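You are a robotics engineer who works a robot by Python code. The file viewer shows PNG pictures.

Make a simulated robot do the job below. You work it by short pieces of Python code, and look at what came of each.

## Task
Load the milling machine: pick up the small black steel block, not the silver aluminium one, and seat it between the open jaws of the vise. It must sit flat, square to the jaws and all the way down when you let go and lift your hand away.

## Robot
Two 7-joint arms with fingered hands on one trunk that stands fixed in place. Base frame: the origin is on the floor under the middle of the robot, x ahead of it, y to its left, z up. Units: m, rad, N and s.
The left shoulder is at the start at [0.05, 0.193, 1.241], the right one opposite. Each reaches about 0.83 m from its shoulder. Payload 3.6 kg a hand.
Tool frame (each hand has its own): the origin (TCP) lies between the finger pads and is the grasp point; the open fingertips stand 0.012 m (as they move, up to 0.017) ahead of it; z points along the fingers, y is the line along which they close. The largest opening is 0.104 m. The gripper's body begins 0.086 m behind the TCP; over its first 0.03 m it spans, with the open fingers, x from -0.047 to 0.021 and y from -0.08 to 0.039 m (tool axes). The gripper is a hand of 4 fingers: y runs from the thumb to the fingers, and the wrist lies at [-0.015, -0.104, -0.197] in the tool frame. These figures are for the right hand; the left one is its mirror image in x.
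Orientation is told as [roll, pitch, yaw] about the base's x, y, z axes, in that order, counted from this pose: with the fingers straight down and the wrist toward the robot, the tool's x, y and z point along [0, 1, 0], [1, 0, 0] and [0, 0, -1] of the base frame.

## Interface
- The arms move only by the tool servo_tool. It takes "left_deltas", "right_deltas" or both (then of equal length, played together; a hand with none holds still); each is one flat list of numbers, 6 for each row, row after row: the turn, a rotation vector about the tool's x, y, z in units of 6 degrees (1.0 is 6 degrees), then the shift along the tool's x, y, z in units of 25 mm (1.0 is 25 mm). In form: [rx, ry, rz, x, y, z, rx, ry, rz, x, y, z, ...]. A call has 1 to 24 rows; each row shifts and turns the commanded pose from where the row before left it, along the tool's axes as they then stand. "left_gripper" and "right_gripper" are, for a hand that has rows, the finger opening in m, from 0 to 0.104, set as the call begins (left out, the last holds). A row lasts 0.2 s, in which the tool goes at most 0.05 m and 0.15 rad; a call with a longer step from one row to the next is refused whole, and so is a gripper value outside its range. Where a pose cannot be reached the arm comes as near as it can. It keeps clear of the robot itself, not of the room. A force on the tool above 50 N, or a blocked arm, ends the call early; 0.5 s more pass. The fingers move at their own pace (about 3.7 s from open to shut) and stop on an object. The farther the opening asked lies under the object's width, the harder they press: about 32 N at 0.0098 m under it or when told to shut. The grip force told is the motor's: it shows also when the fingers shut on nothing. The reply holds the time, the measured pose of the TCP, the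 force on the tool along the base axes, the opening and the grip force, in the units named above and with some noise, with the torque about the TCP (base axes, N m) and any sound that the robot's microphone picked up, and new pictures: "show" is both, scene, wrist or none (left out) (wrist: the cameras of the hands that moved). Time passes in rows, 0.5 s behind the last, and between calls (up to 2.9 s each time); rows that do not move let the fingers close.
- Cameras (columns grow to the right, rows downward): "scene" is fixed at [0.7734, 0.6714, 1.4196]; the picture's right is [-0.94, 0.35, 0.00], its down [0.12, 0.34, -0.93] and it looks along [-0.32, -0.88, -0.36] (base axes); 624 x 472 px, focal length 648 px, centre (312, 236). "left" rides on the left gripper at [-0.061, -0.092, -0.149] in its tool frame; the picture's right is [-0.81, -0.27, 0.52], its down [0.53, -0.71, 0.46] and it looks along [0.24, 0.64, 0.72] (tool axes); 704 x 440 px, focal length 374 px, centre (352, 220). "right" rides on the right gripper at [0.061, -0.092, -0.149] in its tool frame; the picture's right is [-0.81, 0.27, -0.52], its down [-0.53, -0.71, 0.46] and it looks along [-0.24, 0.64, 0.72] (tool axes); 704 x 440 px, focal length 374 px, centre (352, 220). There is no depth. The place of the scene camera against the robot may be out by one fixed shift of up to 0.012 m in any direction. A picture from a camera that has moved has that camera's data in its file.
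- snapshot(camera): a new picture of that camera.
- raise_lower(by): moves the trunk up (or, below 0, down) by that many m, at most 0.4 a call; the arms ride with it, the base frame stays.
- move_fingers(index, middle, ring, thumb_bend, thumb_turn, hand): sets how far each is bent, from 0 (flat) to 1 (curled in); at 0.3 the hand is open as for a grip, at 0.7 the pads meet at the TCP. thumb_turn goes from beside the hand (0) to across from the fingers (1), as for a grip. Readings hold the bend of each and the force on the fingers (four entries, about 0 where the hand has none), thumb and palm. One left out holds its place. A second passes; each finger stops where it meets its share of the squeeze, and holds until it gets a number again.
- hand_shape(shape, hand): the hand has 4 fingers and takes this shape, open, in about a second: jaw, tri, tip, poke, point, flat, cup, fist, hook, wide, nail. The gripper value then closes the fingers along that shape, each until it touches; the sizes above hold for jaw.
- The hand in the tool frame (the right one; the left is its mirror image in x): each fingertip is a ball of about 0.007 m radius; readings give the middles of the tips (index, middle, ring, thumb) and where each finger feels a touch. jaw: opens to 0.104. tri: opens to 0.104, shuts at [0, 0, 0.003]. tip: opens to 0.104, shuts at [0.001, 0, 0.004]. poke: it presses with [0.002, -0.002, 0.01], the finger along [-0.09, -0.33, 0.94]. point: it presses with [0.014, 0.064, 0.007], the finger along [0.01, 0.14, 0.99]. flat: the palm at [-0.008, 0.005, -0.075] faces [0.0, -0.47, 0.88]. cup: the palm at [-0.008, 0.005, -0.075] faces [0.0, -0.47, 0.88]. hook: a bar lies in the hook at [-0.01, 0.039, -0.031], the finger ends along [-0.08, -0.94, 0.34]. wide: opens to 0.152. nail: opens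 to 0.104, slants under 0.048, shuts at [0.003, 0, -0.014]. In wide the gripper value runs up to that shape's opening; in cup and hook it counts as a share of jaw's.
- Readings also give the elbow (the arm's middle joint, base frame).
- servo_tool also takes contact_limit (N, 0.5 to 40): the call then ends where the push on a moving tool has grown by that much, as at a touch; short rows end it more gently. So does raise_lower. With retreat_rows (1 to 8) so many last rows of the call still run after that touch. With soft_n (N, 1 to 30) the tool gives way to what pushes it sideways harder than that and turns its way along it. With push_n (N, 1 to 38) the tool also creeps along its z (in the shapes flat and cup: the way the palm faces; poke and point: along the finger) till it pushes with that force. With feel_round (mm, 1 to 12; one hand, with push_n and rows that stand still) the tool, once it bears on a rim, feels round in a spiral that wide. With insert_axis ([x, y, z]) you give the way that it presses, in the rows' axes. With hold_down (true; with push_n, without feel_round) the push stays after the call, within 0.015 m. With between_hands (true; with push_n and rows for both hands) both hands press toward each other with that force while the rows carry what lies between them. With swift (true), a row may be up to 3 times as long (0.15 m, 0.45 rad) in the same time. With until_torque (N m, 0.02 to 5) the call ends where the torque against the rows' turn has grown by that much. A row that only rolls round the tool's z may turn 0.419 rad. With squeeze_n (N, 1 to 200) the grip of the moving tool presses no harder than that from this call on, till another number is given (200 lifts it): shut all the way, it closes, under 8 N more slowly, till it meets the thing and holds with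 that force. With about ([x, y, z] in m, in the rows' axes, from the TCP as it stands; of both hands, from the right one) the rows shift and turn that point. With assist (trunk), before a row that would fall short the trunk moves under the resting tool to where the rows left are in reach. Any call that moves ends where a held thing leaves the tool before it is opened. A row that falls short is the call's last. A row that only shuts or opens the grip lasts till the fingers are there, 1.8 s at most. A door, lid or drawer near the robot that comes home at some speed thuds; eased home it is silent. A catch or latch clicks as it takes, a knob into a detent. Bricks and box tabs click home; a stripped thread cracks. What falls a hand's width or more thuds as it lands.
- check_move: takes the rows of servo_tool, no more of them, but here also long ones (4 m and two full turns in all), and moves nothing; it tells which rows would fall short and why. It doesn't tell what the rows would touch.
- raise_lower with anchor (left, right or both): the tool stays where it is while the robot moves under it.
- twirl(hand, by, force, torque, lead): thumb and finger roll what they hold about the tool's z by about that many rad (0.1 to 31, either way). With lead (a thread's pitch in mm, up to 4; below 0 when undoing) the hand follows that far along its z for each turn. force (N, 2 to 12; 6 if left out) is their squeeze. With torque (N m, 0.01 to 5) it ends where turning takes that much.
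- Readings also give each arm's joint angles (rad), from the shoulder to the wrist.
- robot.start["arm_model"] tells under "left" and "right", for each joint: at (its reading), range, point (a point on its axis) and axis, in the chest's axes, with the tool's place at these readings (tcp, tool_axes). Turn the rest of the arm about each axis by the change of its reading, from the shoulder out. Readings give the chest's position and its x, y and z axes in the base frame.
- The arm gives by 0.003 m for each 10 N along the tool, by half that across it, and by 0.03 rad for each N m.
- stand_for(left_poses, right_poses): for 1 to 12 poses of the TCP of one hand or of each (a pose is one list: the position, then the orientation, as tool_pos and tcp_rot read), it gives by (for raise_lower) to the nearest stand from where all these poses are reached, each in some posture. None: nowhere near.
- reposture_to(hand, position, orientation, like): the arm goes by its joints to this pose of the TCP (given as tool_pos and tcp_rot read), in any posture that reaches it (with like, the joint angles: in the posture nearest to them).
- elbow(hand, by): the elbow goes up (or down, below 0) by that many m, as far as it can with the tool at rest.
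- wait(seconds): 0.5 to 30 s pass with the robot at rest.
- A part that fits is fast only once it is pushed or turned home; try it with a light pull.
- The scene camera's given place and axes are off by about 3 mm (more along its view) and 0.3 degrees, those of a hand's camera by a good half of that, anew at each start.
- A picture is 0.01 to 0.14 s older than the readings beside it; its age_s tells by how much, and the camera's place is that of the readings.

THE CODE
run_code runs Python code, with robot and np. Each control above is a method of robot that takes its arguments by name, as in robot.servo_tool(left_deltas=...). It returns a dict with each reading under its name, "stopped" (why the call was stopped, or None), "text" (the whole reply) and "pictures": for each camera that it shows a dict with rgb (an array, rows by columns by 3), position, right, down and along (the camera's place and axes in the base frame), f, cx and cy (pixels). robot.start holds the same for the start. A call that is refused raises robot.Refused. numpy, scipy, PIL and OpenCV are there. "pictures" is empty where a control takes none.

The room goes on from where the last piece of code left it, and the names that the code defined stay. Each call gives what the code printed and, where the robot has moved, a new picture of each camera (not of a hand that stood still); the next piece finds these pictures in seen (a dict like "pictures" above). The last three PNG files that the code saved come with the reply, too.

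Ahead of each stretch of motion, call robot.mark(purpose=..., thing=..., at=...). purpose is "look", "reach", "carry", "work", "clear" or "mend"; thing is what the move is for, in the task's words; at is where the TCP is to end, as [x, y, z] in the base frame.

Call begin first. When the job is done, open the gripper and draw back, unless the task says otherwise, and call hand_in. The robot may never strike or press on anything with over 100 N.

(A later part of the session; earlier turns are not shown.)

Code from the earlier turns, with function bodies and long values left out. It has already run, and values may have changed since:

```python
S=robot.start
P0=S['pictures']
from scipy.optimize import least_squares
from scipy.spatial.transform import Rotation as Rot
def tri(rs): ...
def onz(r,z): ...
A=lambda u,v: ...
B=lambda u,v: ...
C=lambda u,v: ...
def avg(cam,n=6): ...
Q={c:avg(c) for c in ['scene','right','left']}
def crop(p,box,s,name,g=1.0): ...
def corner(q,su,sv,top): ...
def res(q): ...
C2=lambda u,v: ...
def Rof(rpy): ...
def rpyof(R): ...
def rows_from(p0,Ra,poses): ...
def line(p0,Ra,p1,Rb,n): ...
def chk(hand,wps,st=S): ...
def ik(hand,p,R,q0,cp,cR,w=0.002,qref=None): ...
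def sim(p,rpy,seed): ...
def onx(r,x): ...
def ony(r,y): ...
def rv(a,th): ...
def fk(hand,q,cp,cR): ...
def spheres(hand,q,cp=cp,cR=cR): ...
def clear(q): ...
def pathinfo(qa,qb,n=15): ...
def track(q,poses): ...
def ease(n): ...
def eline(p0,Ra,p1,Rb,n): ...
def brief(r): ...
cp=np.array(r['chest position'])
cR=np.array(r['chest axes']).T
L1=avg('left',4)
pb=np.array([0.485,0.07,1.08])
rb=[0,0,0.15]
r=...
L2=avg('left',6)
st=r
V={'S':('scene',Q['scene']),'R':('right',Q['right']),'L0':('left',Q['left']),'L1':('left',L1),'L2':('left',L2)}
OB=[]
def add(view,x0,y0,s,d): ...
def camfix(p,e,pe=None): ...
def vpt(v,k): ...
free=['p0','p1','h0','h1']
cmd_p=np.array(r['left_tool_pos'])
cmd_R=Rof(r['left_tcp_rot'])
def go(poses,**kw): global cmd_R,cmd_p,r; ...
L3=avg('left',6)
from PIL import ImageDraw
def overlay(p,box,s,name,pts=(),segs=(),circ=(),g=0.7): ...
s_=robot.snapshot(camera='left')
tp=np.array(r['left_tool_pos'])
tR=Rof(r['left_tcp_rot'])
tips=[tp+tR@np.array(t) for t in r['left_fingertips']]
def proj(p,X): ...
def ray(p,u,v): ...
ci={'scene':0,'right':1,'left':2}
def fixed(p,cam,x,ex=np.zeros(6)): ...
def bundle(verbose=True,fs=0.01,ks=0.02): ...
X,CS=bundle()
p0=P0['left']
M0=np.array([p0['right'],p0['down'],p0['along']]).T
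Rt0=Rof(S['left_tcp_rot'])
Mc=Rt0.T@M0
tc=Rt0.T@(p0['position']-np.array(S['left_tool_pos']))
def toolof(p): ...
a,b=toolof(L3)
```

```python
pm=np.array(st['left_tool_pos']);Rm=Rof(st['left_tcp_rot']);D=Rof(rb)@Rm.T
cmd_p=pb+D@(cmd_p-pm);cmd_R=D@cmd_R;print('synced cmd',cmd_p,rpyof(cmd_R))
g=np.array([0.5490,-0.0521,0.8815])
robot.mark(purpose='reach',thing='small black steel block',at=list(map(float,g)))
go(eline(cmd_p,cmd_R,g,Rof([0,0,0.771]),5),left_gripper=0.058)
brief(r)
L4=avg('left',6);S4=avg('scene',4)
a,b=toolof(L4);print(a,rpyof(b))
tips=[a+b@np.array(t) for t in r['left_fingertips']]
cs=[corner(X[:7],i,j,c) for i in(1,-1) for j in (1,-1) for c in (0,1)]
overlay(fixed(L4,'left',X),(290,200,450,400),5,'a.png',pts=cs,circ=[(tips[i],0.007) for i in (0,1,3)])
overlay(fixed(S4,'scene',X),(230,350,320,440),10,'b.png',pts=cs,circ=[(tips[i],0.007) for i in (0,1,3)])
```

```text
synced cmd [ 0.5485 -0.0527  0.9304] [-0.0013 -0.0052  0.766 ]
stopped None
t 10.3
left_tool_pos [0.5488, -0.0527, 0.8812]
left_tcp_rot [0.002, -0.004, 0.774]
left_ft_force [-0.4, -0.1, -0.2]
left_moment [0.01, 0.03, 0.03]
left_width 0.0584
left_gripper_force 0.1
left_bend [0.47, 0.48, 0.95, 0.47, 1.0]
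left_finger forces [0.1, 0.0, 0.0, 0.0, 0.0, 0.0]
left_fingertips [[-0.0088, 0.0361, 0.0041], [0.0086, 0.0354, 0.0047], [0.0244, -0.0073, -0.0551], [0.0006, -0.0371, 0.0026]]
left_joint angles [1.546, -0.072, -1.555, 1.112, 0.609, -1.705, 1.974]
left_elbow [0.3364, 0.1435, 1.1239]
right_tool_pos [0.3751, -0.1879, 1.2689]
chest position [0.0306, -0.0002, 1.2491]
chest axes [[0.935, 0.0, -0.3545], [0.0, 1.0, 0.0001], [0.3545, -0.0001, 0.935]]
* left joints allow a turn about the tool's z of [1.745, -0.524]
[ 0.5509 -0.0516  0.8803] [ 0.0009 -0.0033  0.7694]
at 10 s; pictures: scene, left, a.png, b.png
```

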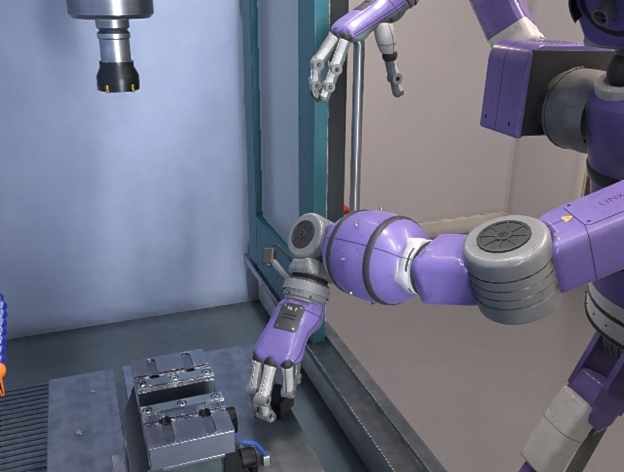

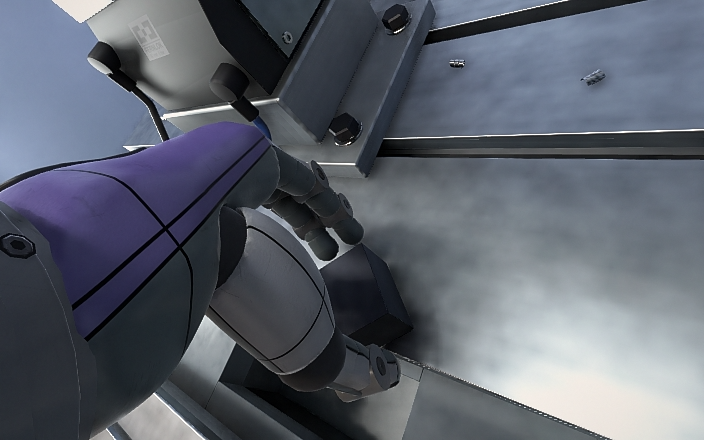

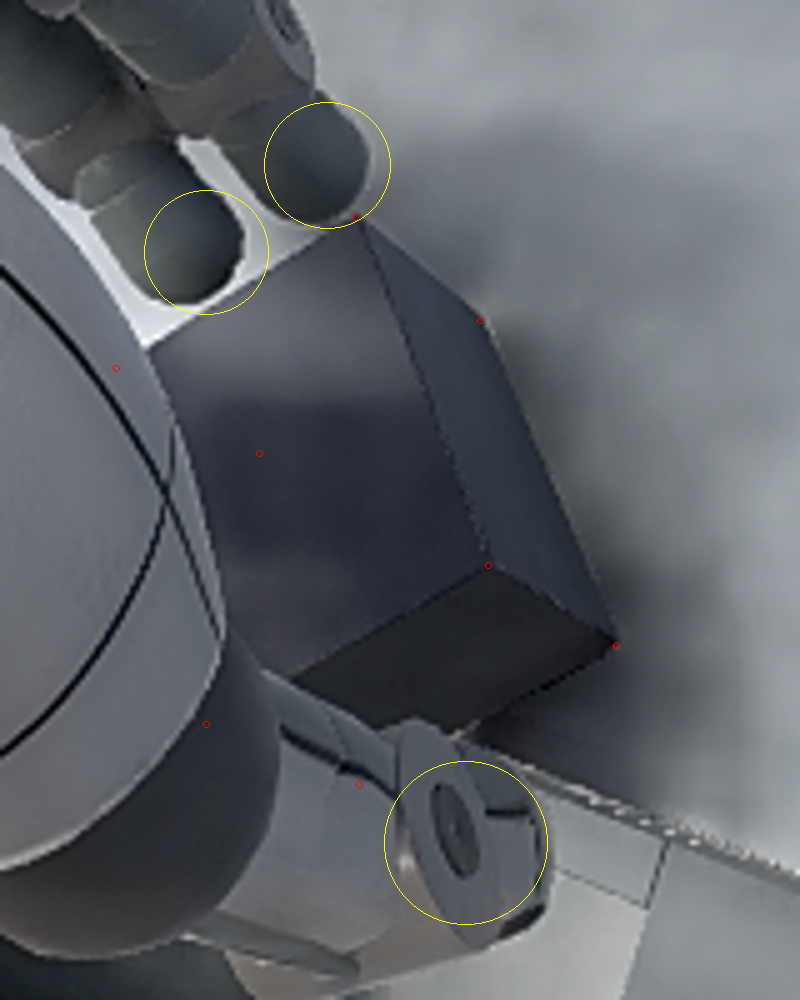

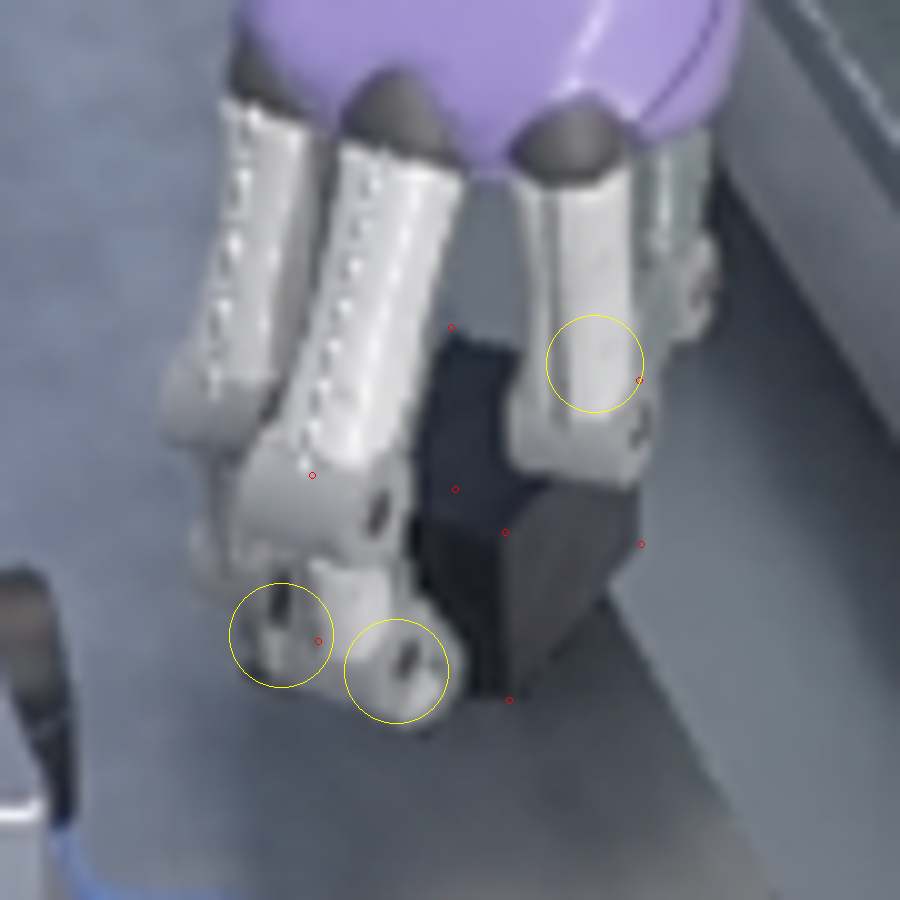

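```python
r=robot.servo_tool(left_deltas=[0.0]*18,left_gripper=0.02,squeeze_n=20)
brief(r)
L5=avg('left',4)
overlay(fixed(L5,'left',X),(290,200,450,400),5,'a.png',pts=cs)
```

```text
stopped None
t 11.9
left_tool_pos [0.5488, -0.0523, 0.8808]
left_tcp_rot [0.002, -0.004, 0.774]
left_ft_force [0.3, 0.5, -0.2]
left_moment [0.01, 0.0, 0.01]
left_width 0.0322
left_gripper_force 19.9
left_bend [0.58, 0.58, 1.0, 0.56, 1.0]
left_finger forces [9.9, 9.7, 0.0, 0.1, 19.3, 0.0]
left_fingertips [[-0.0089, 0.0224, 0.0041], [0.009, 0.0234, 0.004], [0.0252, -0.0056, -0.0635], [0.0001, -0.0255, 0.0036]]
left_joint angles [1.545, -0.072, -1.555, 1.112, 0.607, -1.705, 1.974]
left_elbow [0.3364, 0.1435, 1.1239]
right_tool_pos [0.3751, -0.1878, 1.2689]
chest position [0.0306, -0.0001, 1.2491]
chest axes [[0.935, 0.0, -0.3546], [0.0, 1.0, 0.0], [0.3546, 0.0, 0.935]]
* left_mean force [0.03, -0.27, 0.14]
* left_touch [[-0.0086, 0.0188, 0.0043], [0.0088, 0.0188, 0.0046], None, [-0.0001, -0.0208, 0.0025]]
* right_mean force [-0.03, -0.21, -0.07]
* left joints allow a turn about the tool's z of [1.745, -0.524]
at 12 s; pictures: scene, left, a.png
```

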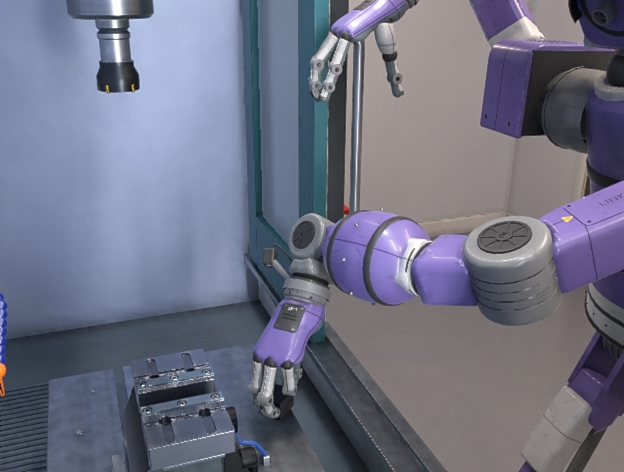

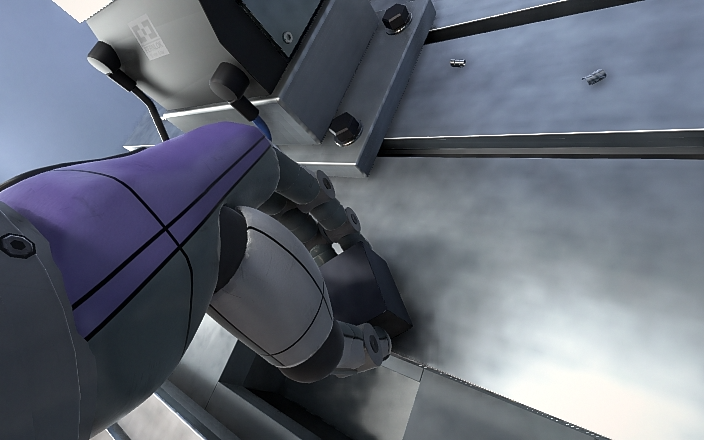

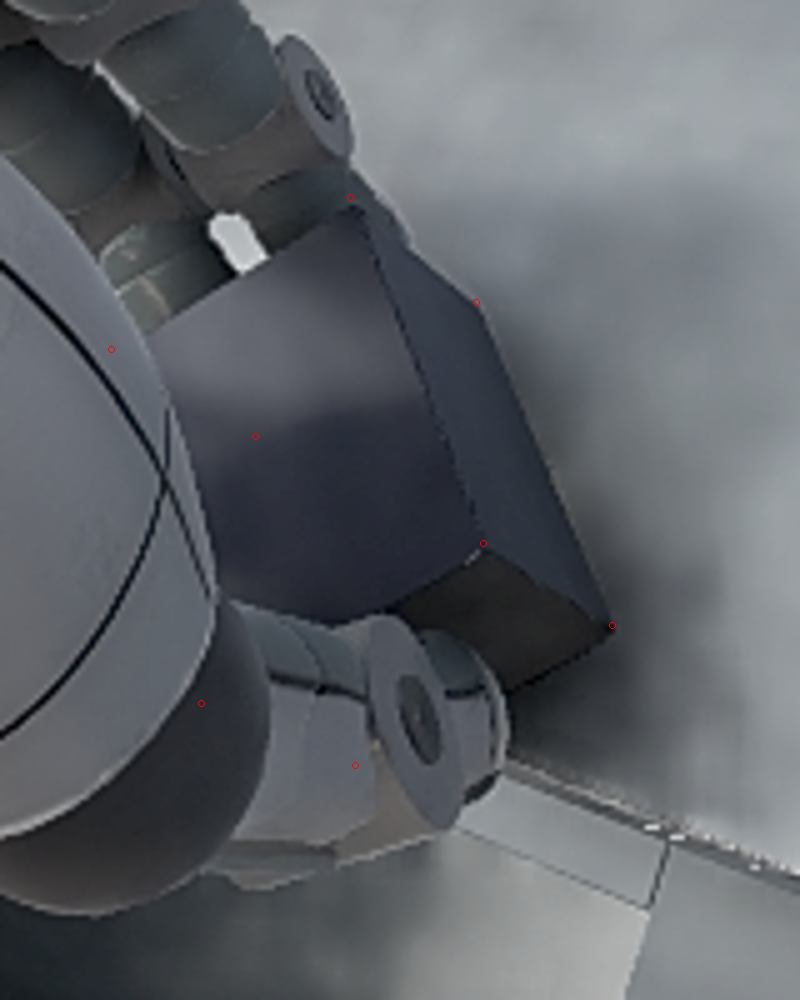

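```python
from math import comb
def bez(P,t):
    P=np.array(P);n=len(P)-1;return sum(comb(n,i)*(1-t)**(n-i)*t**i*P[i] for i in range(n+1))
hov=np.array([0.702,0.1021,1.064])
ctrl=[cmd_p,cmd_p+[0,0,0.11],[0.55,-0.01,1.12],[0.69,0.10,1.115],hov]
tt=np.linspace(0,1,400);PP=np.array([bez(ctrl,t) for t in tt]);sl=np.r_[0,np.cumsum(np.linalg.norm(np.diff(PP,axis=0),axis=1))]
n=20;u=np.arange(1,n+1)/n;u=0.25*u+0.75*(3*u**2-2*u**3)
poses=[]
for s in u:
    P=np.array([np.interp(s*sl[-1],sl,PP[:,k]) for k in range(3)]);w=np.clip((s-0.04)/0.90,0,1)
    poses.append((P,Rof([0,0,0.771*(1-w)])))
q=np.array(r['left_joint angles']);mn=1
for P,R in poses:
    q,e=ik('left',P,R,q,cp,cR,w=0.004);o,_=clear(q);mn=min(mn,o['right'],o['doorR']);print(P.round(3),round(e,4),round(o['right'],3),round(o['doorR'],3),round(o['vise'],3))
c=robot.check_move(left_deltas=rows_from(cmd_p,cmd_R,poses));print(c['text'])
if 'every row is in reach' in c['text'] and mn>0.02:
    robot.mark(purpose='carry',thing='small black steel block',at=[0.702,0.102,1.043])
    go(poses);brief(r)
    L6=avg('left',6);S6=avg('scene',4);R6=avg('right',4)
    crop(L6,(290,170,510,420),4,'a.png',0.6);crop(S6,(125,335,235,435),9,'b.png',0.6);crop(R6,(95,0,205,95),9,'c.png',0.6)
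```

```text
[ 0.549 -0.052  0.888] 0.0 0.135 0.085 0.021
[ 0.549 -0.052  0.898] 0.0 0.126 0.086 0.02
[ 0.549 -0.051  0.912] 0.0 0.115 0.089 0.019
[ 0.55  -0.049  0.929] 0.0 0.103 0.094 0.017
[ 0.551 -0.046  0.947] 0.0 0.091 0.097 0.014
[ 0.553 -0.042  0.968] 0.0 0.081 0.1 0.009
[ 0.556 -0.036  0.99 ] 0.0 0.076 0.105 0.002
[ 0.562 -0.027  1.011] 0.0 0.076 0.115 -0.008
[ 0.57  -0.017  1.032] 0.0 0.084 0.128 -0.01
[ 0.58  -0.004  1.051] 0.0 0.095 0.144 0.006
[0.593 0.011 1.067] 0.0 0.105 0.164 0.022
[0.609 0.026 1.08 ] 0.0 0.121 0.186 0.035
[0.625 0.041 1.088] 0.0 0.142 0.209 0.043
[0.641 0.056 1.093] 0.0 0.163 0.232 0.047
[0.657 0.07  1.093] 0.0 0.184 0.253 0.048
[0.672 0.082 1.091] 0.0 0.204 0.273 0.045
[0.685 0.091 1.085] 0.0 0.221 0.289 0.04
[0.694 0.098 1.078] 0.0 0.234 0.3 0.033
[0.7   0.101 1.07 ] 0.0 0.241 0.306 0.025
[0.702 0.102 1.064] 0.0 0.245 0.308 0.019
every row is in reach
left fingertips at the last pose, as now bent (base frame): [[0.725, 0.093, 1.06], [0.725, 0.111, 1.06], [0.696, 0.127, 1.128], [0.676, 0.102, 1.061]]
stopped stopped in row 13 (left hand): the held thing left the tool; the commanded pose is now the measured one
t 14.8
left_tool_pos [0.6164, 0.0352, 1.0853]
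left_tcp_rot [0.004, -0.001, 0.228]
left_ft_force [0.2, 1.0, 0.1]
left_moment [0.01, -0.01, 0.0]
left_width 0.0166
left_gripper_force 0.1
left_bend [0.63, 0.63, 0.95, 0.63, 1.0]
left_finger forces [0.0, 0.1, 0.0, 0.0, 0.1, 0.0]
left_fingertips [[-0.0086, 0.0155, 0.0042], [0.0091, 0.0157, 0.0038], [0.0252, -0.008, -0.0558], [-0.0003, -0.0157, 0.0031]]
left_joint angles [1.873, 0.319, -1.351, 1.422, 0.86, -1.576, 1.251]
left_elbow [0.3551, 0.2649, 1.2303]
right_tool_pos [0.3751, -0.1876, 1.2688]
chest position [0.0303, 0.0, 1.2495]
chest axes [[0.9354, 0.0, -0.3536], [0.0, 1.0, -0.0001], [0.3536, 0.0001, 0.9354]]
* left joints allow a turn about the tool's z of [1.92, -1.222]
* heard thud
* stopped in row 13 (left hand) the held thing left the tool; the commanded pose is now the measured one
at 15 s; pictures: scene, left, a.png, b.png, c.png
```

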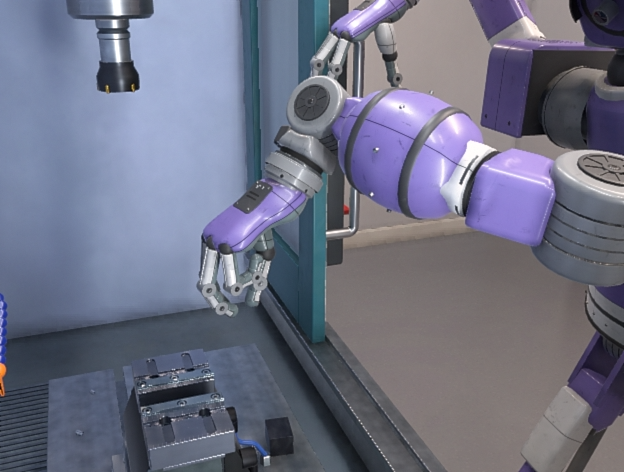

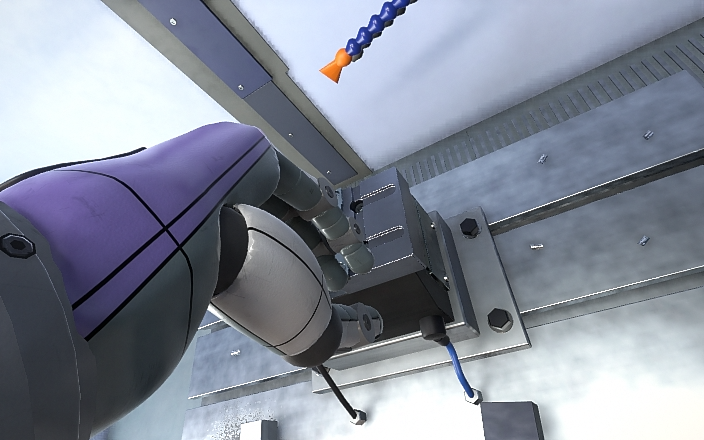

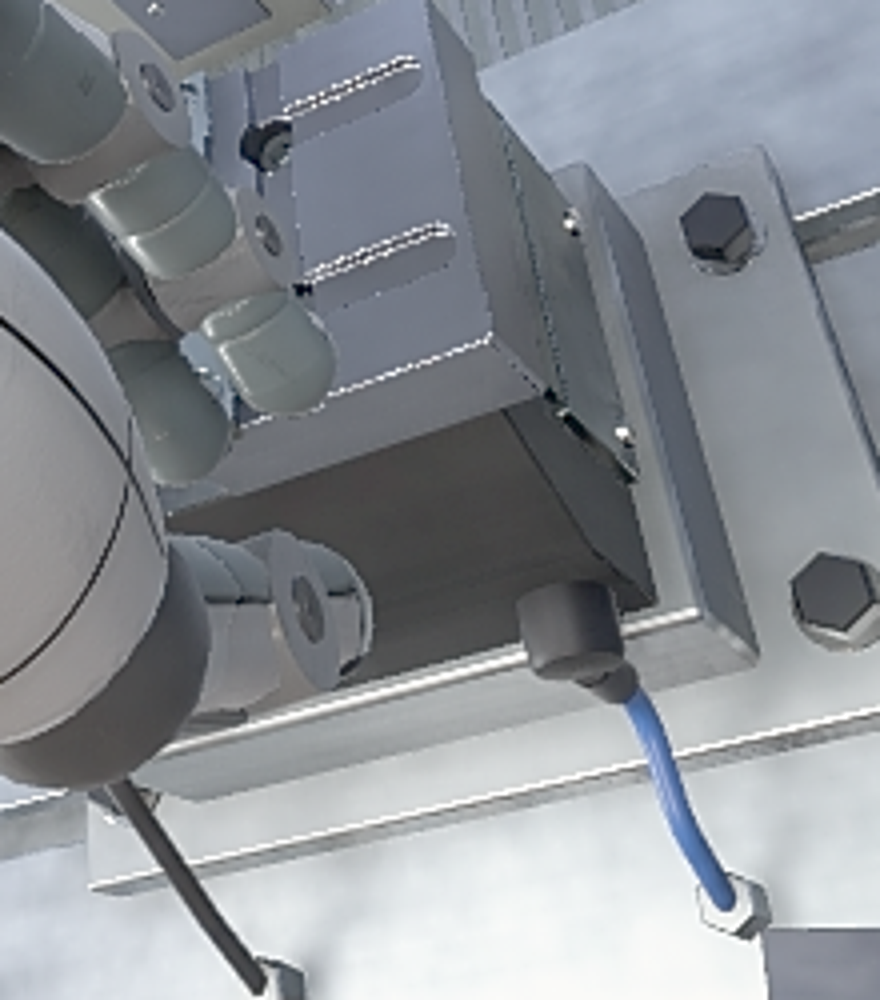

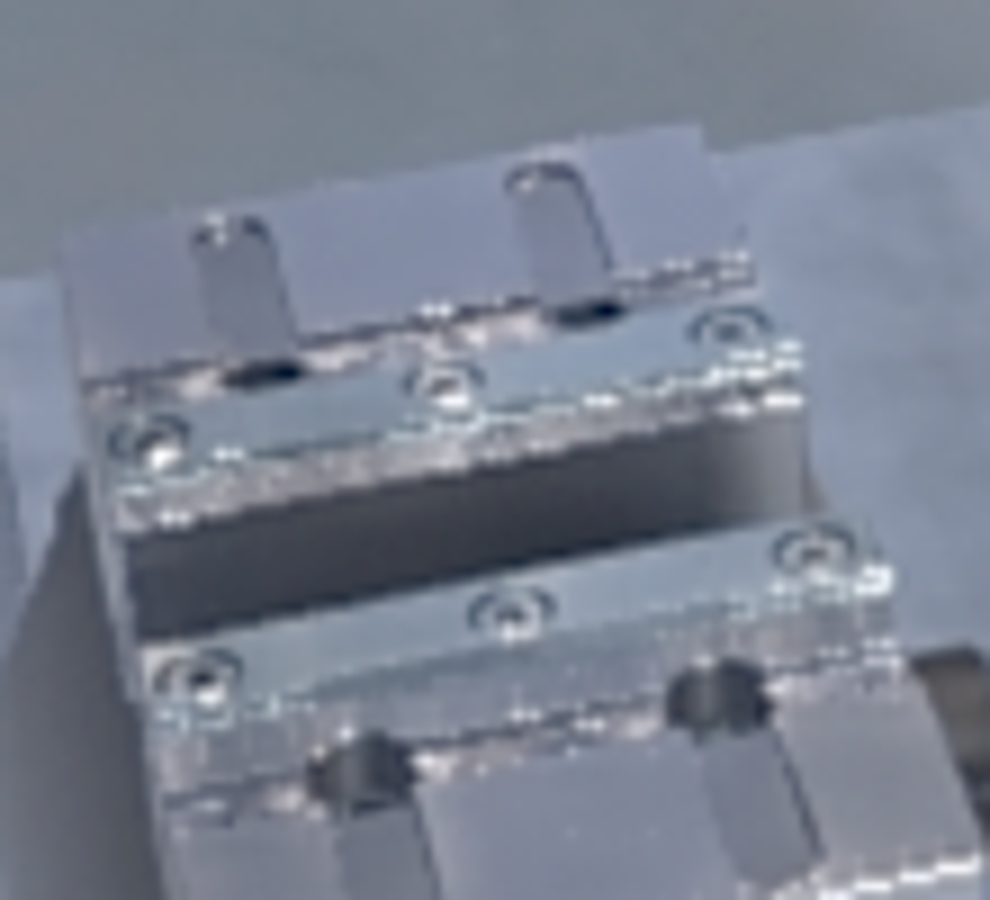

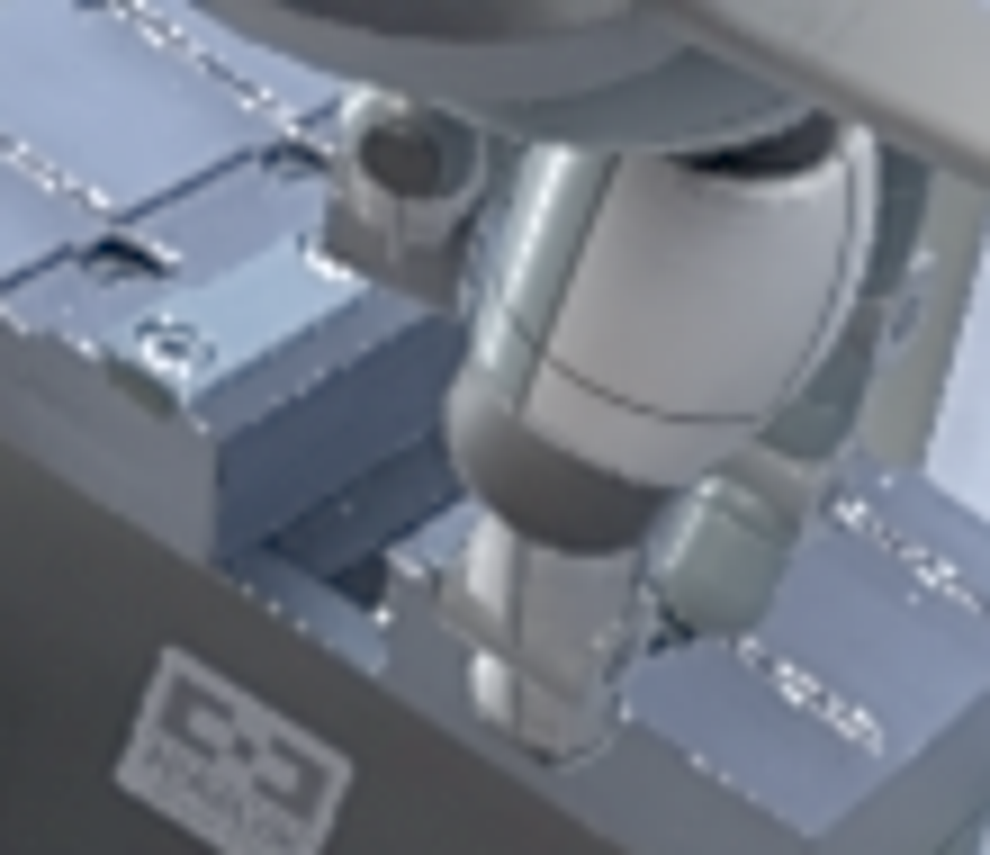

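```python
print(r['text'])
crop(S6,(250,402,310,467),14,'a.png',0.5)
crop(L6,(460,380,560,440),10,'b.png',0.7)
crop(R6,(0,0,352,300),3,'c.png',0.7)
```

```text
t: 14.8
left_tool_pos: [0.6164, 0.0352, 1.0853]
left_tcp_rot: [0.004, -0.001, 0.228]
left_ft_force: [0.2, 1.0, 0.1]
left_moment: [0.01, -0.01, 0.0]
left_width: 0.0166
left_gripper_force: 0.1
left_shape: tri
left_bend: [0.63, 0.63, 0.95, 0.63, 1.0]
left_finger forces: [0.0, 0.1, 0.0, 0.0, 0.1, 0.0]
left_fingertips: [[-0.0086, 0.0155, 0.0042], [0.0091, 0.0157, 0.0038], [0.0252, -0.008, -0.0558], [-0.0003, -0.0157, 0.0031]]
left_joint angles: [1.873, 0.319, -1.351, 1.422, 0.86, -1.576, 1.251]
left_elbow: [0.3551, 0.2649, 1.2303]
right_tool_pos: [0.3751, -0.1876, 1.2688]
right_tcp_rot: [0.001, 0.0, 0.0]
right_ft_force: [0.2, 0.4, 0.9]
right_moment: [0.0, 0.02, -0.03]
right_width: 0.1036
right_gripper_force: 0.0
right_shape: jaw
right_bend: [0.3, 0.3, 0.3, 0.3, 0.97]
right_finger forces: [0.0, 0.1, 0.1, 0.0, 0.0, 0.0]
right_fingertips: [[0.006, 0.0587, 0.0025], [-0.0109, 0.0591, 0.0046], [-0.0282, 0.0591, -0.0002], [-0.0002, -0.0588, 0.0016]]
right_joint angles: [0.396, 2.335, 0.579, 2.234, -1.162, 1.079, -2.138]
right_elbow: [0.064, -0.4058, 1.4699]
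left joints allow a turn about the tool's z of: [1.92, -1.222]
trunk travel left (down, up): [-0.468, 0.068]
chest position: [0.0303, 0.0, 1.2495]
chest axes: [[0.9354, 0.0, -0.3536], [0.0, 1.0, -0.0001], [0.3536, 0.0001, 0.9354]]
heard: thud
stopped in row 13 (left hand): the held thing left the tool; the commanded pose is now the measured one
at 15 s; pictures: a.png, b.png, c.png
```

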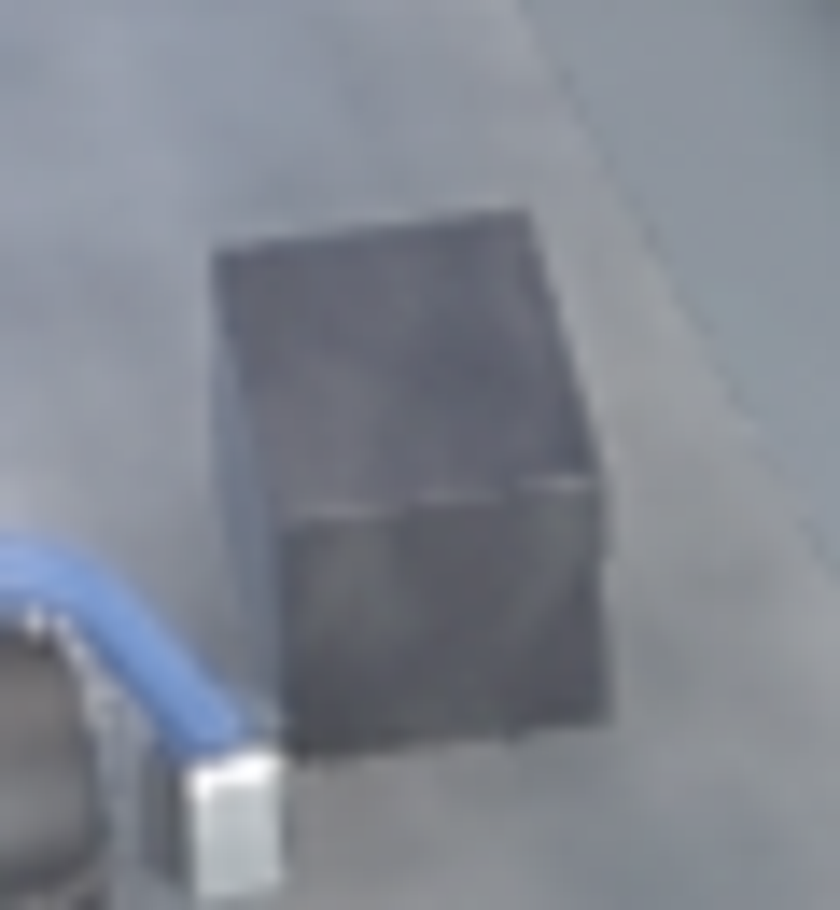

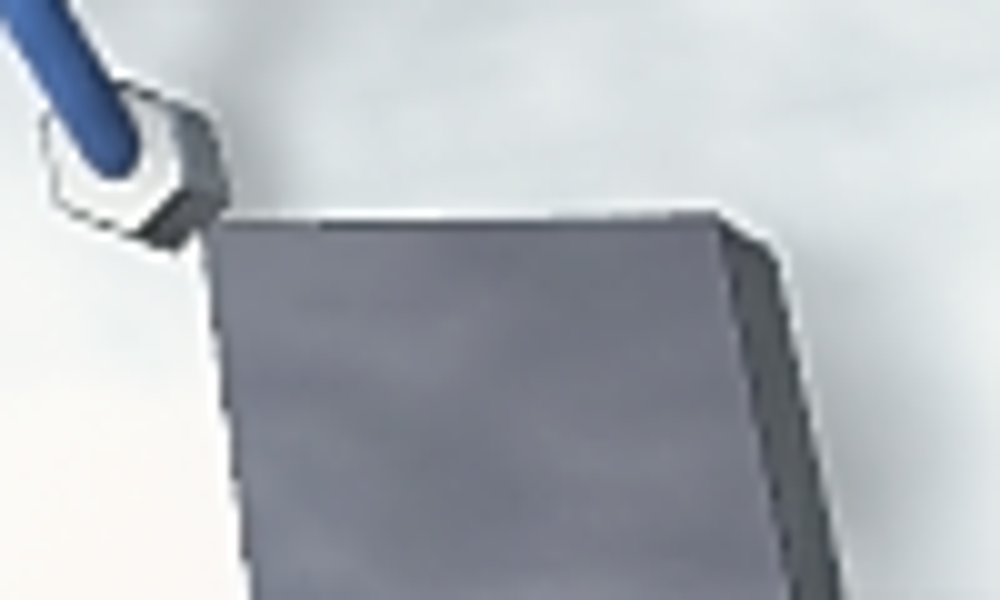

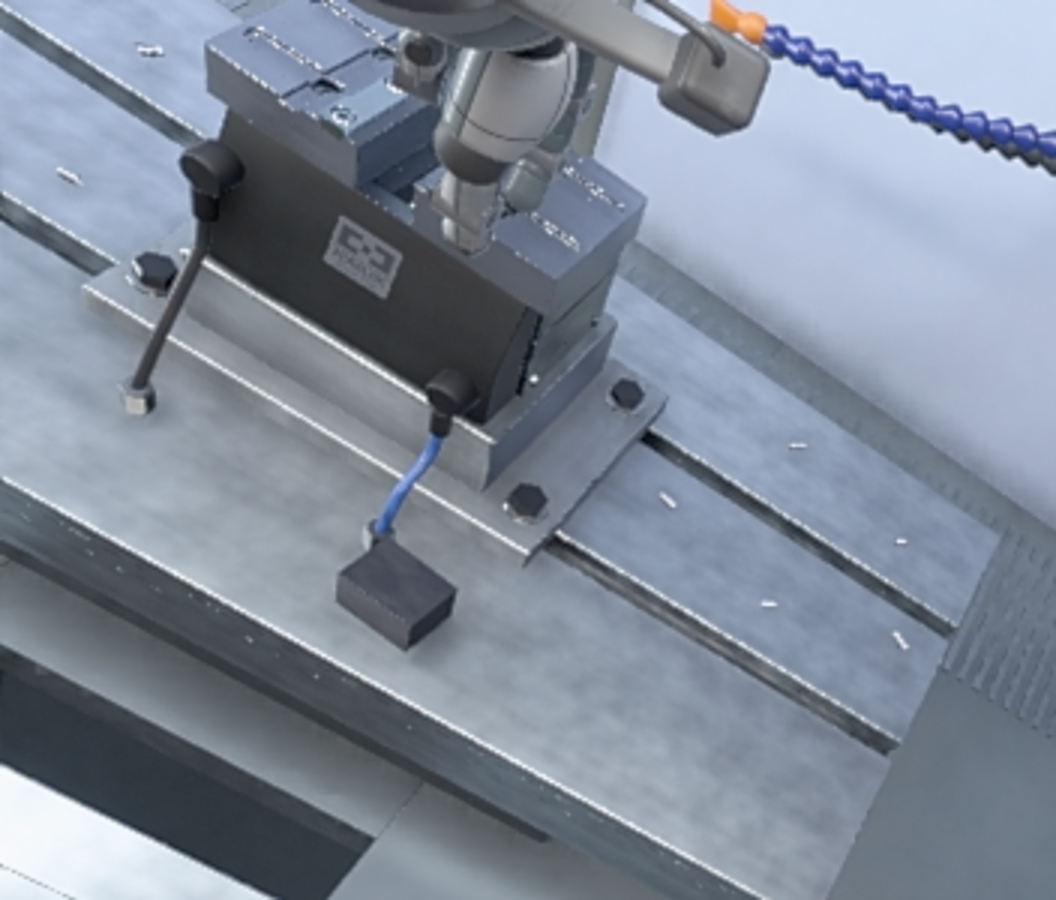

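```python
L6f=fixed(L6,'left',X)
ob=[(CS['S'],250,402,14,{(1,-1,1):(275,522),(1,1,1):(605,480),(-1,1,1):(528,207),(-1,-1,1):(210,247),(1,1,0):(613,722),(1,-1,0):(288,765)}),
    (L6f,460,380,10,{(1,-1,1):(196,217),(-1,-1,1):(720,210),(-1,-1,0):(778,250)}),
    (CS['R'],0,0,3,{(1,-1,1):(386,534),(-1,-1,1):(457,588),(-1,1,1):(411,627),(1,1,1):(339,572),(1,1,0):(335,597),(-1,1,0):(405,651)})]
def fitblock(ob,x0,prior=None):
    def res(q):
        r=[(proj(c,corner(q,*k))-[x+u/s,y+v/s])/0.4 for c,x,y,s,d in ob for k,(u,v) in d.items()]
        if prior is not None: r.append(prior(q))
        return np.concatenate(r)
    f=least_squares(res,x0,x_scale=0.001);print(f.x,np.degrees(f.x[3]),'rms',np.sqrt(np.mean(f.fun**2))*.4);return f.x
B2=fitblock(ob,[0.57,0.01,0.862,1.5,0.04,0.03,0.027])
print('fitting',tri([ray(CS['S'],250+236/14,402+775/14),ray(L6f,460+112/10,380+160/10)]))
print('elbow fitting',tri([ray(CS['R'],447/3,393/3),ray(L6f,290+565/4,170+635/4)]),tri([ray(CS['R'],437/3,435/3),ray(L6f,290+630/4,170+700/4)]))
for yaw in (B2[3],B2[3]-np.pi,B2[3]-np.pi/2):
    print(yaw);chk('left',[([0.56,0.005,1.0],[0,0,0.23+(yaw-0.23)*0.6],6),([B2[0],B2[1],0.93],[0,0,yaw],5),([B2[0],B2[1],0.875],[0,0,yaw],2)],r)
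```

```text
[0.5701 0.0195 0.8616 1.4174 0.0407 0.0297 0.0261] 81.20876460215655 rms 0.6629480236028577
fitting (array([0.595 , 0.0466, 0.8693]), [0.7, 0.7])
elbow fitting (array([0.637 , 0.0468, 0.9442]), [1.2, 1.2]) (array([0.6271, 0.0424, 0.925 ]), [1.4, 1.4])
1.4173603237846548
left every row is in reach
left fingertips at the last pose, as now bent (base frame): [[0.582, 0.035, 0.87], [0.564, 0.038, 0.87], [0.544, 0.016, 0.93], [0.568, 0.005, 0.871]]
-1.7242323298051383
left every row is in reach
left fingertips at the last pose, as now bent (base frame): [[0.559, 0.006, 0.87], [0.577, 0.003, 0.87], [0.596, 0.024, 0.93], [0.573, 0.036, 0.871]]
-0.15343600301024174
left every row is in reach
left fingertips at the last pose, as now bent (base frame): [[0.585, 0.009, 0.87], [0.587, 0.027, 0.87], [0.566, 0.046, 0.93], [0.554, 0.023, 0.871]]
at 15 s; pictures: scene
```

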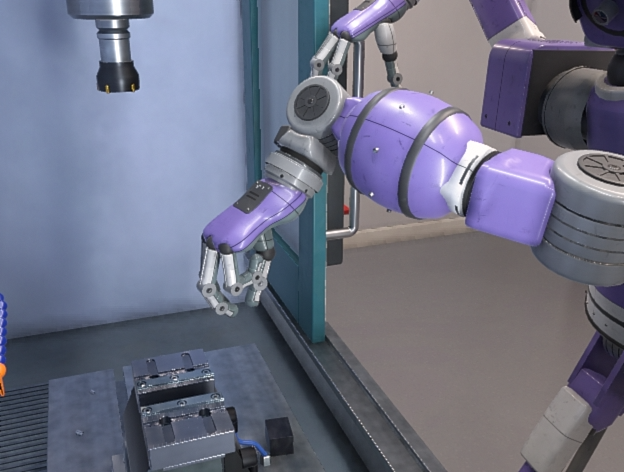

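```python
def arc(ctrl,n,yaw0,yaw1,w0=0.0,w1=1.0,lin=0.3):
    tt=np.linspace(0,1,400);PP=np.array([bez(ctrl,t) for t in tt]);sl=np.r_[0,np.cumsum(np.linalg.norm(np.diff(PP,axis=0),axis=1))]
    u=np.arange(1,n+1)/n;u=lin*u+(1-lin)*(3*u**2-2*u**3);out=[]
    for s in u:
        P=np.array([np.interp(s*sl[-1],sl,PP[:,k]) for k in range(3)]);w=np.clip((s-w0)/(w1-w0),0,1)
        out.append((P,Rof([0,0,yaw0+(yaw1-yaw0)*w])))
    return out
tgt=np.array([0.569,0.0195,0.917])
poses=arc([cmd_p,[0.565,0.018,1.07],[0.566,0.019,1.0],tgt],13,0.228,1.417,0,0.9)
c=robot.check_move(left_deltas=rows_from(cmd_p,cmd_R,poses));print(c['text'])
if 'every row is in reach' in c['text']:
    robot.mark(purpose='mend',thing='small black steel block',at=[0.570,0.0195,0.879])
    go(poses,left_gripper=0.058);brief(r)
    L7=avg('left',6);crop(L7,(290,190,470,420),4,'a.png',0.6)
```

```text
every row is in reach
left fingertips at the last pose, as now bent (base frame): [[0.581, 0.035, 0.912], [0.563, 0.037, 0.912], [0.544, 0.016, 0.972], [0.567, 0.004, 0.913]]
stopped None
t 17.8
left_tool_pos [0.57, 0.0189, 0.9165]
left_tcp_rot [0.0, 0.003, 1.41]
left_ft_force [0.1, -0.6, 0.0]
left_moment [0.01, 0.02, -0.01]
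left_width 0.0559
left_gripper_force 0.2
left_bend [0.48, 0.48, 0.95, 0.49, 1.0]
left_finger forces [0.0, 0.1, 0.0, 0.1, 0.0, 0.0]
left_fingertips [[-0.009, 0.036, 0.004], [0.0086, 0.0362, 0.0038], [0.0252, -0.008, -0.0558], [-0.0004, -0.037, 0.0022]]
left_joint angles [1.7, -0.106, -1.628, 0.813, 0.965, -1.845, 2.328]
left_elbow [0.3472, 0.1325, 1.1695]
right_tool_pos [0.3751, -0.1879, 1.2688]
chest position [0.0307, -0.0002, 1.249]
chest axes [[0.9357, 0.0, -0.3529], [0.0, 1.0, 0.0], [0.3529, 0.0, 0.9357]]
* left joints allow a turn about the tool's z of [2.269, -0.175]
at 18 s; pictures: scene, left, a.png
```

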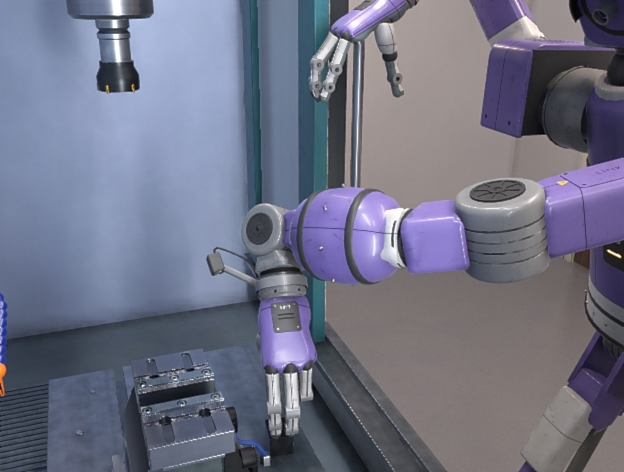

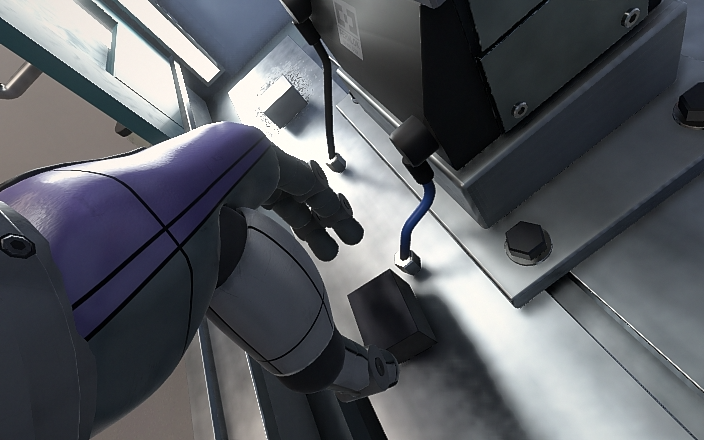

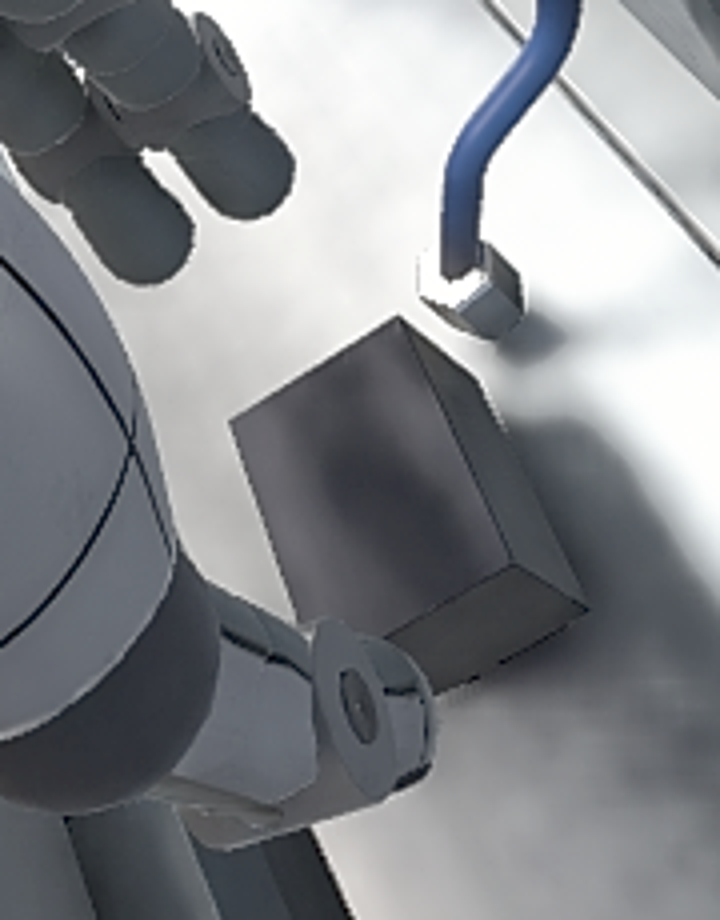

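```python
reads={'L0':(Q['left'],[0.4913,0.2595,1.227],[-0.001,0.001,-0.001]),'L1':(L1,[0.3999,0.18,1.1891],[0.007,-0.005,-0.299]),'L2':(L2,[0.4844,0.0683,1.0796],[-0.002,0.005,0.152]),'L3':(L3,[0.5494,-0.0526,0.9291],[-0.004,-0.006,0.766]),'L4':(L4,[0.5488,-0.0527,0.8812],[0.002,-0.004,0.774]),'L5':(L5,[0.5488,-0.0523,0.8808],[0.002,-0.004,0.774]),'L6':(L6,[0.6164,0.0352,1.0853],[0.004,-0.001,0.228]),'L7':(L7,r['left_tool_pos'],r['left_tcp_rot'])}
for k,(p,a,b) in reads.items():
    Rt=Rof(b);M=np.array([p['right'],p['down'],p['along']]).T
    print(k,Rt.T@(p['position']-a),Rot.from_matrix(Rt.T@M@Mc.T).as_rotvec())
L7f=fixed(L7,'left',X)
o7=(L7f,290,190,4,{(1,-1,1):(399,315),(1,1,1):(229,423),(-1,-1,1):(514,561),(-1,-1,0):(591,610),(1,-1,0):(480,384)})
B3=fitblock([o7],B2,prior=lambda q:(q[4:]-X[4:7])/0.0001)
B4=fitblock([o7]+ob[:2],B2,prior=lambda q:(q[4:]-X[4:7])/0.002)
B5=fitblock([o7],B2,prior=lambda q:np.r_[(q[4:]-X[4:7])/0.002,(q[2]-X[2])/0.0005])
print('fitting',tri([ray(CS['S'],250+236/14,402+775/14),ray(L6f,460+112/10,380+160/10),ray(L7f,290+456/4,190+272/4)]))
```

```text
L0 [-0.0602 -0.0927 -0.1492] [-0.  0. -0.]
L1 [-0.0609 -0.0903 -0.15  ] [ 0.0025 -0.0013  0.0012]
L2 [-0.0585 -0.0925 -0.1497] [-0.0018  0.      0.0032]
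L3 [-0.0599 -0.0915 -0.1505] [ 0.0007 -0.0011  0.0026]
L4 [-0.0604 -0.0906 -0.1485] [ 0.0007 -0.0011  0.0047]
L5 [-0.0599 -0.0922 -0.1477] [ 0.0012 -0.001   0.0051]
L6 [-0.0608 -0.0925 -0.148 ] [ 0.0015 -0.001   0.0042]
L7 [-0.0603 -0.0909 -0.1487] [ 0.0025 -0.001   0.0012]
[0.5684 0.0203 0.8601 1.4408 0.0393 0.0301 0.0274] 82.55259134878715 rms 0.4478046127399467
[0.569  0.0195 0.8607 1.4348 0.0393 0.03   0.0279] 82.21069910576941 rms 0.8795211484819749
[0.569  0.0192 0.8617 1.439  0.0385 0.0298 0.0283] 82.4511046149764 rms 0.2093796298291407
fitting (array([0.5948, 0.0474, 0.8706]), [0.6, 1.5, 1.2])
at 18 s; pictures: none, as the robot has not moved
```

```python
g=np.array([0.5678,0.0203,0.879])
go(eline(cmd_p,cmd_R,g,Rof([0,-0.002,1.441]),5),contact_limit=8)
brief(r)
if not r['stopped']:
    r=robot.servo_tool(left_deltas=[0.0]*18,left_gripper=0.0,squeeze_n=200)
    brief(r)
L8=avg('left',4);crop(L8,(290,200,450,400),5,'a.png',0.6);r8=r
```

```text
stopped None
t 19.7
left_tool_pos [0.5671, 0.0198, 0.8785]
left_tcp_rot [0.0, -0.004, 1.434]
left_ft_force [0.0, -0.1, -0.1]
left_moment [-0.02, 0.0, 0.02]
left_width 0.0559
left_gripper_force 0.1
left_bend [0.48, 0.48, 0.95, 0.49, 1.0]
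left_finger forces [0.0, 0.1, 0.1, 0.0, 0.0, 0.0]
left_fingertips [[-0.009, 0.036, 0.004], [0.0086, 0.0362, 0.0038], [0.0252, -0.008, -0.0558], [-0.0004, -0.037, 0.0022]]
left_joint angles [1.63, -0.164, -1.646, 0.679, 0.925, -1.775, 2.321]
left_elbow [0.3401, 0.1107, 1.148]
right_tool_pos [0.3751, -0.1879, 1.2689]
chest position [0.0307, -0.0003, 1.249]
chest axes [[0.9357, 0.0, -0.3529], [0.0, 1.0, 0.0], [0.3529, 0.0, 0.9357]]
* left joints allow a turn about the tool's z of [2.094, -0.175]
stopped None
t 21.7
left_tool_pos [0.567, 0.02, 0.8788]
left_tcp_rot [0.0, -0.004, 1.434]
left_ft_force [-0.6, 0.3, 0.5]
left_moment [0.01, 0.04, 0.0]
left_width 0.0284
left_gripper_force 32.2
left_bend [0.58, 0.59, 1.0, 0.55, 1.0]
left_finger forces [14.6, 15.7, 0.0, 0.1, 30.0, 0.0]
left_fingertips [[-0.0089, 0.0219, 0.0043], [0.0085, 0.0221, 0.0033], [0.0256, -0.0069, -0.0627], [0.0006, -0.0263, 0.0033]]
left_joint angles [1.63, -0.162, -1.646, 0.679, 0.925, -1.777, 2.321]
left_elbow [0.3399, 0.1125, 1.1515]
right_tool_pos [0.3751, -0.1878, 1.2689]
chest position [0.0306, -0.0002, 1.249]
chest axes [[0.9357, 0.0, -0.3529], [0.0, 1.0, 0.0], [0.3529, 0.0, 0.9357]]
* left_mean force [-0.06, -0.12, -0.12]
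* left_touch [[-0.0086, 0.0178, 0.0041], [0.0094, 0.0183, 0.0045], None, [0.0, -0.0219, 0.0027]]
* right_mean force [0.11, 0.0, -0.01]
* left joints allow a turn about the tool's z of [2.094, -0.175]
at 22 s; pictures: scene, left, a.png
```

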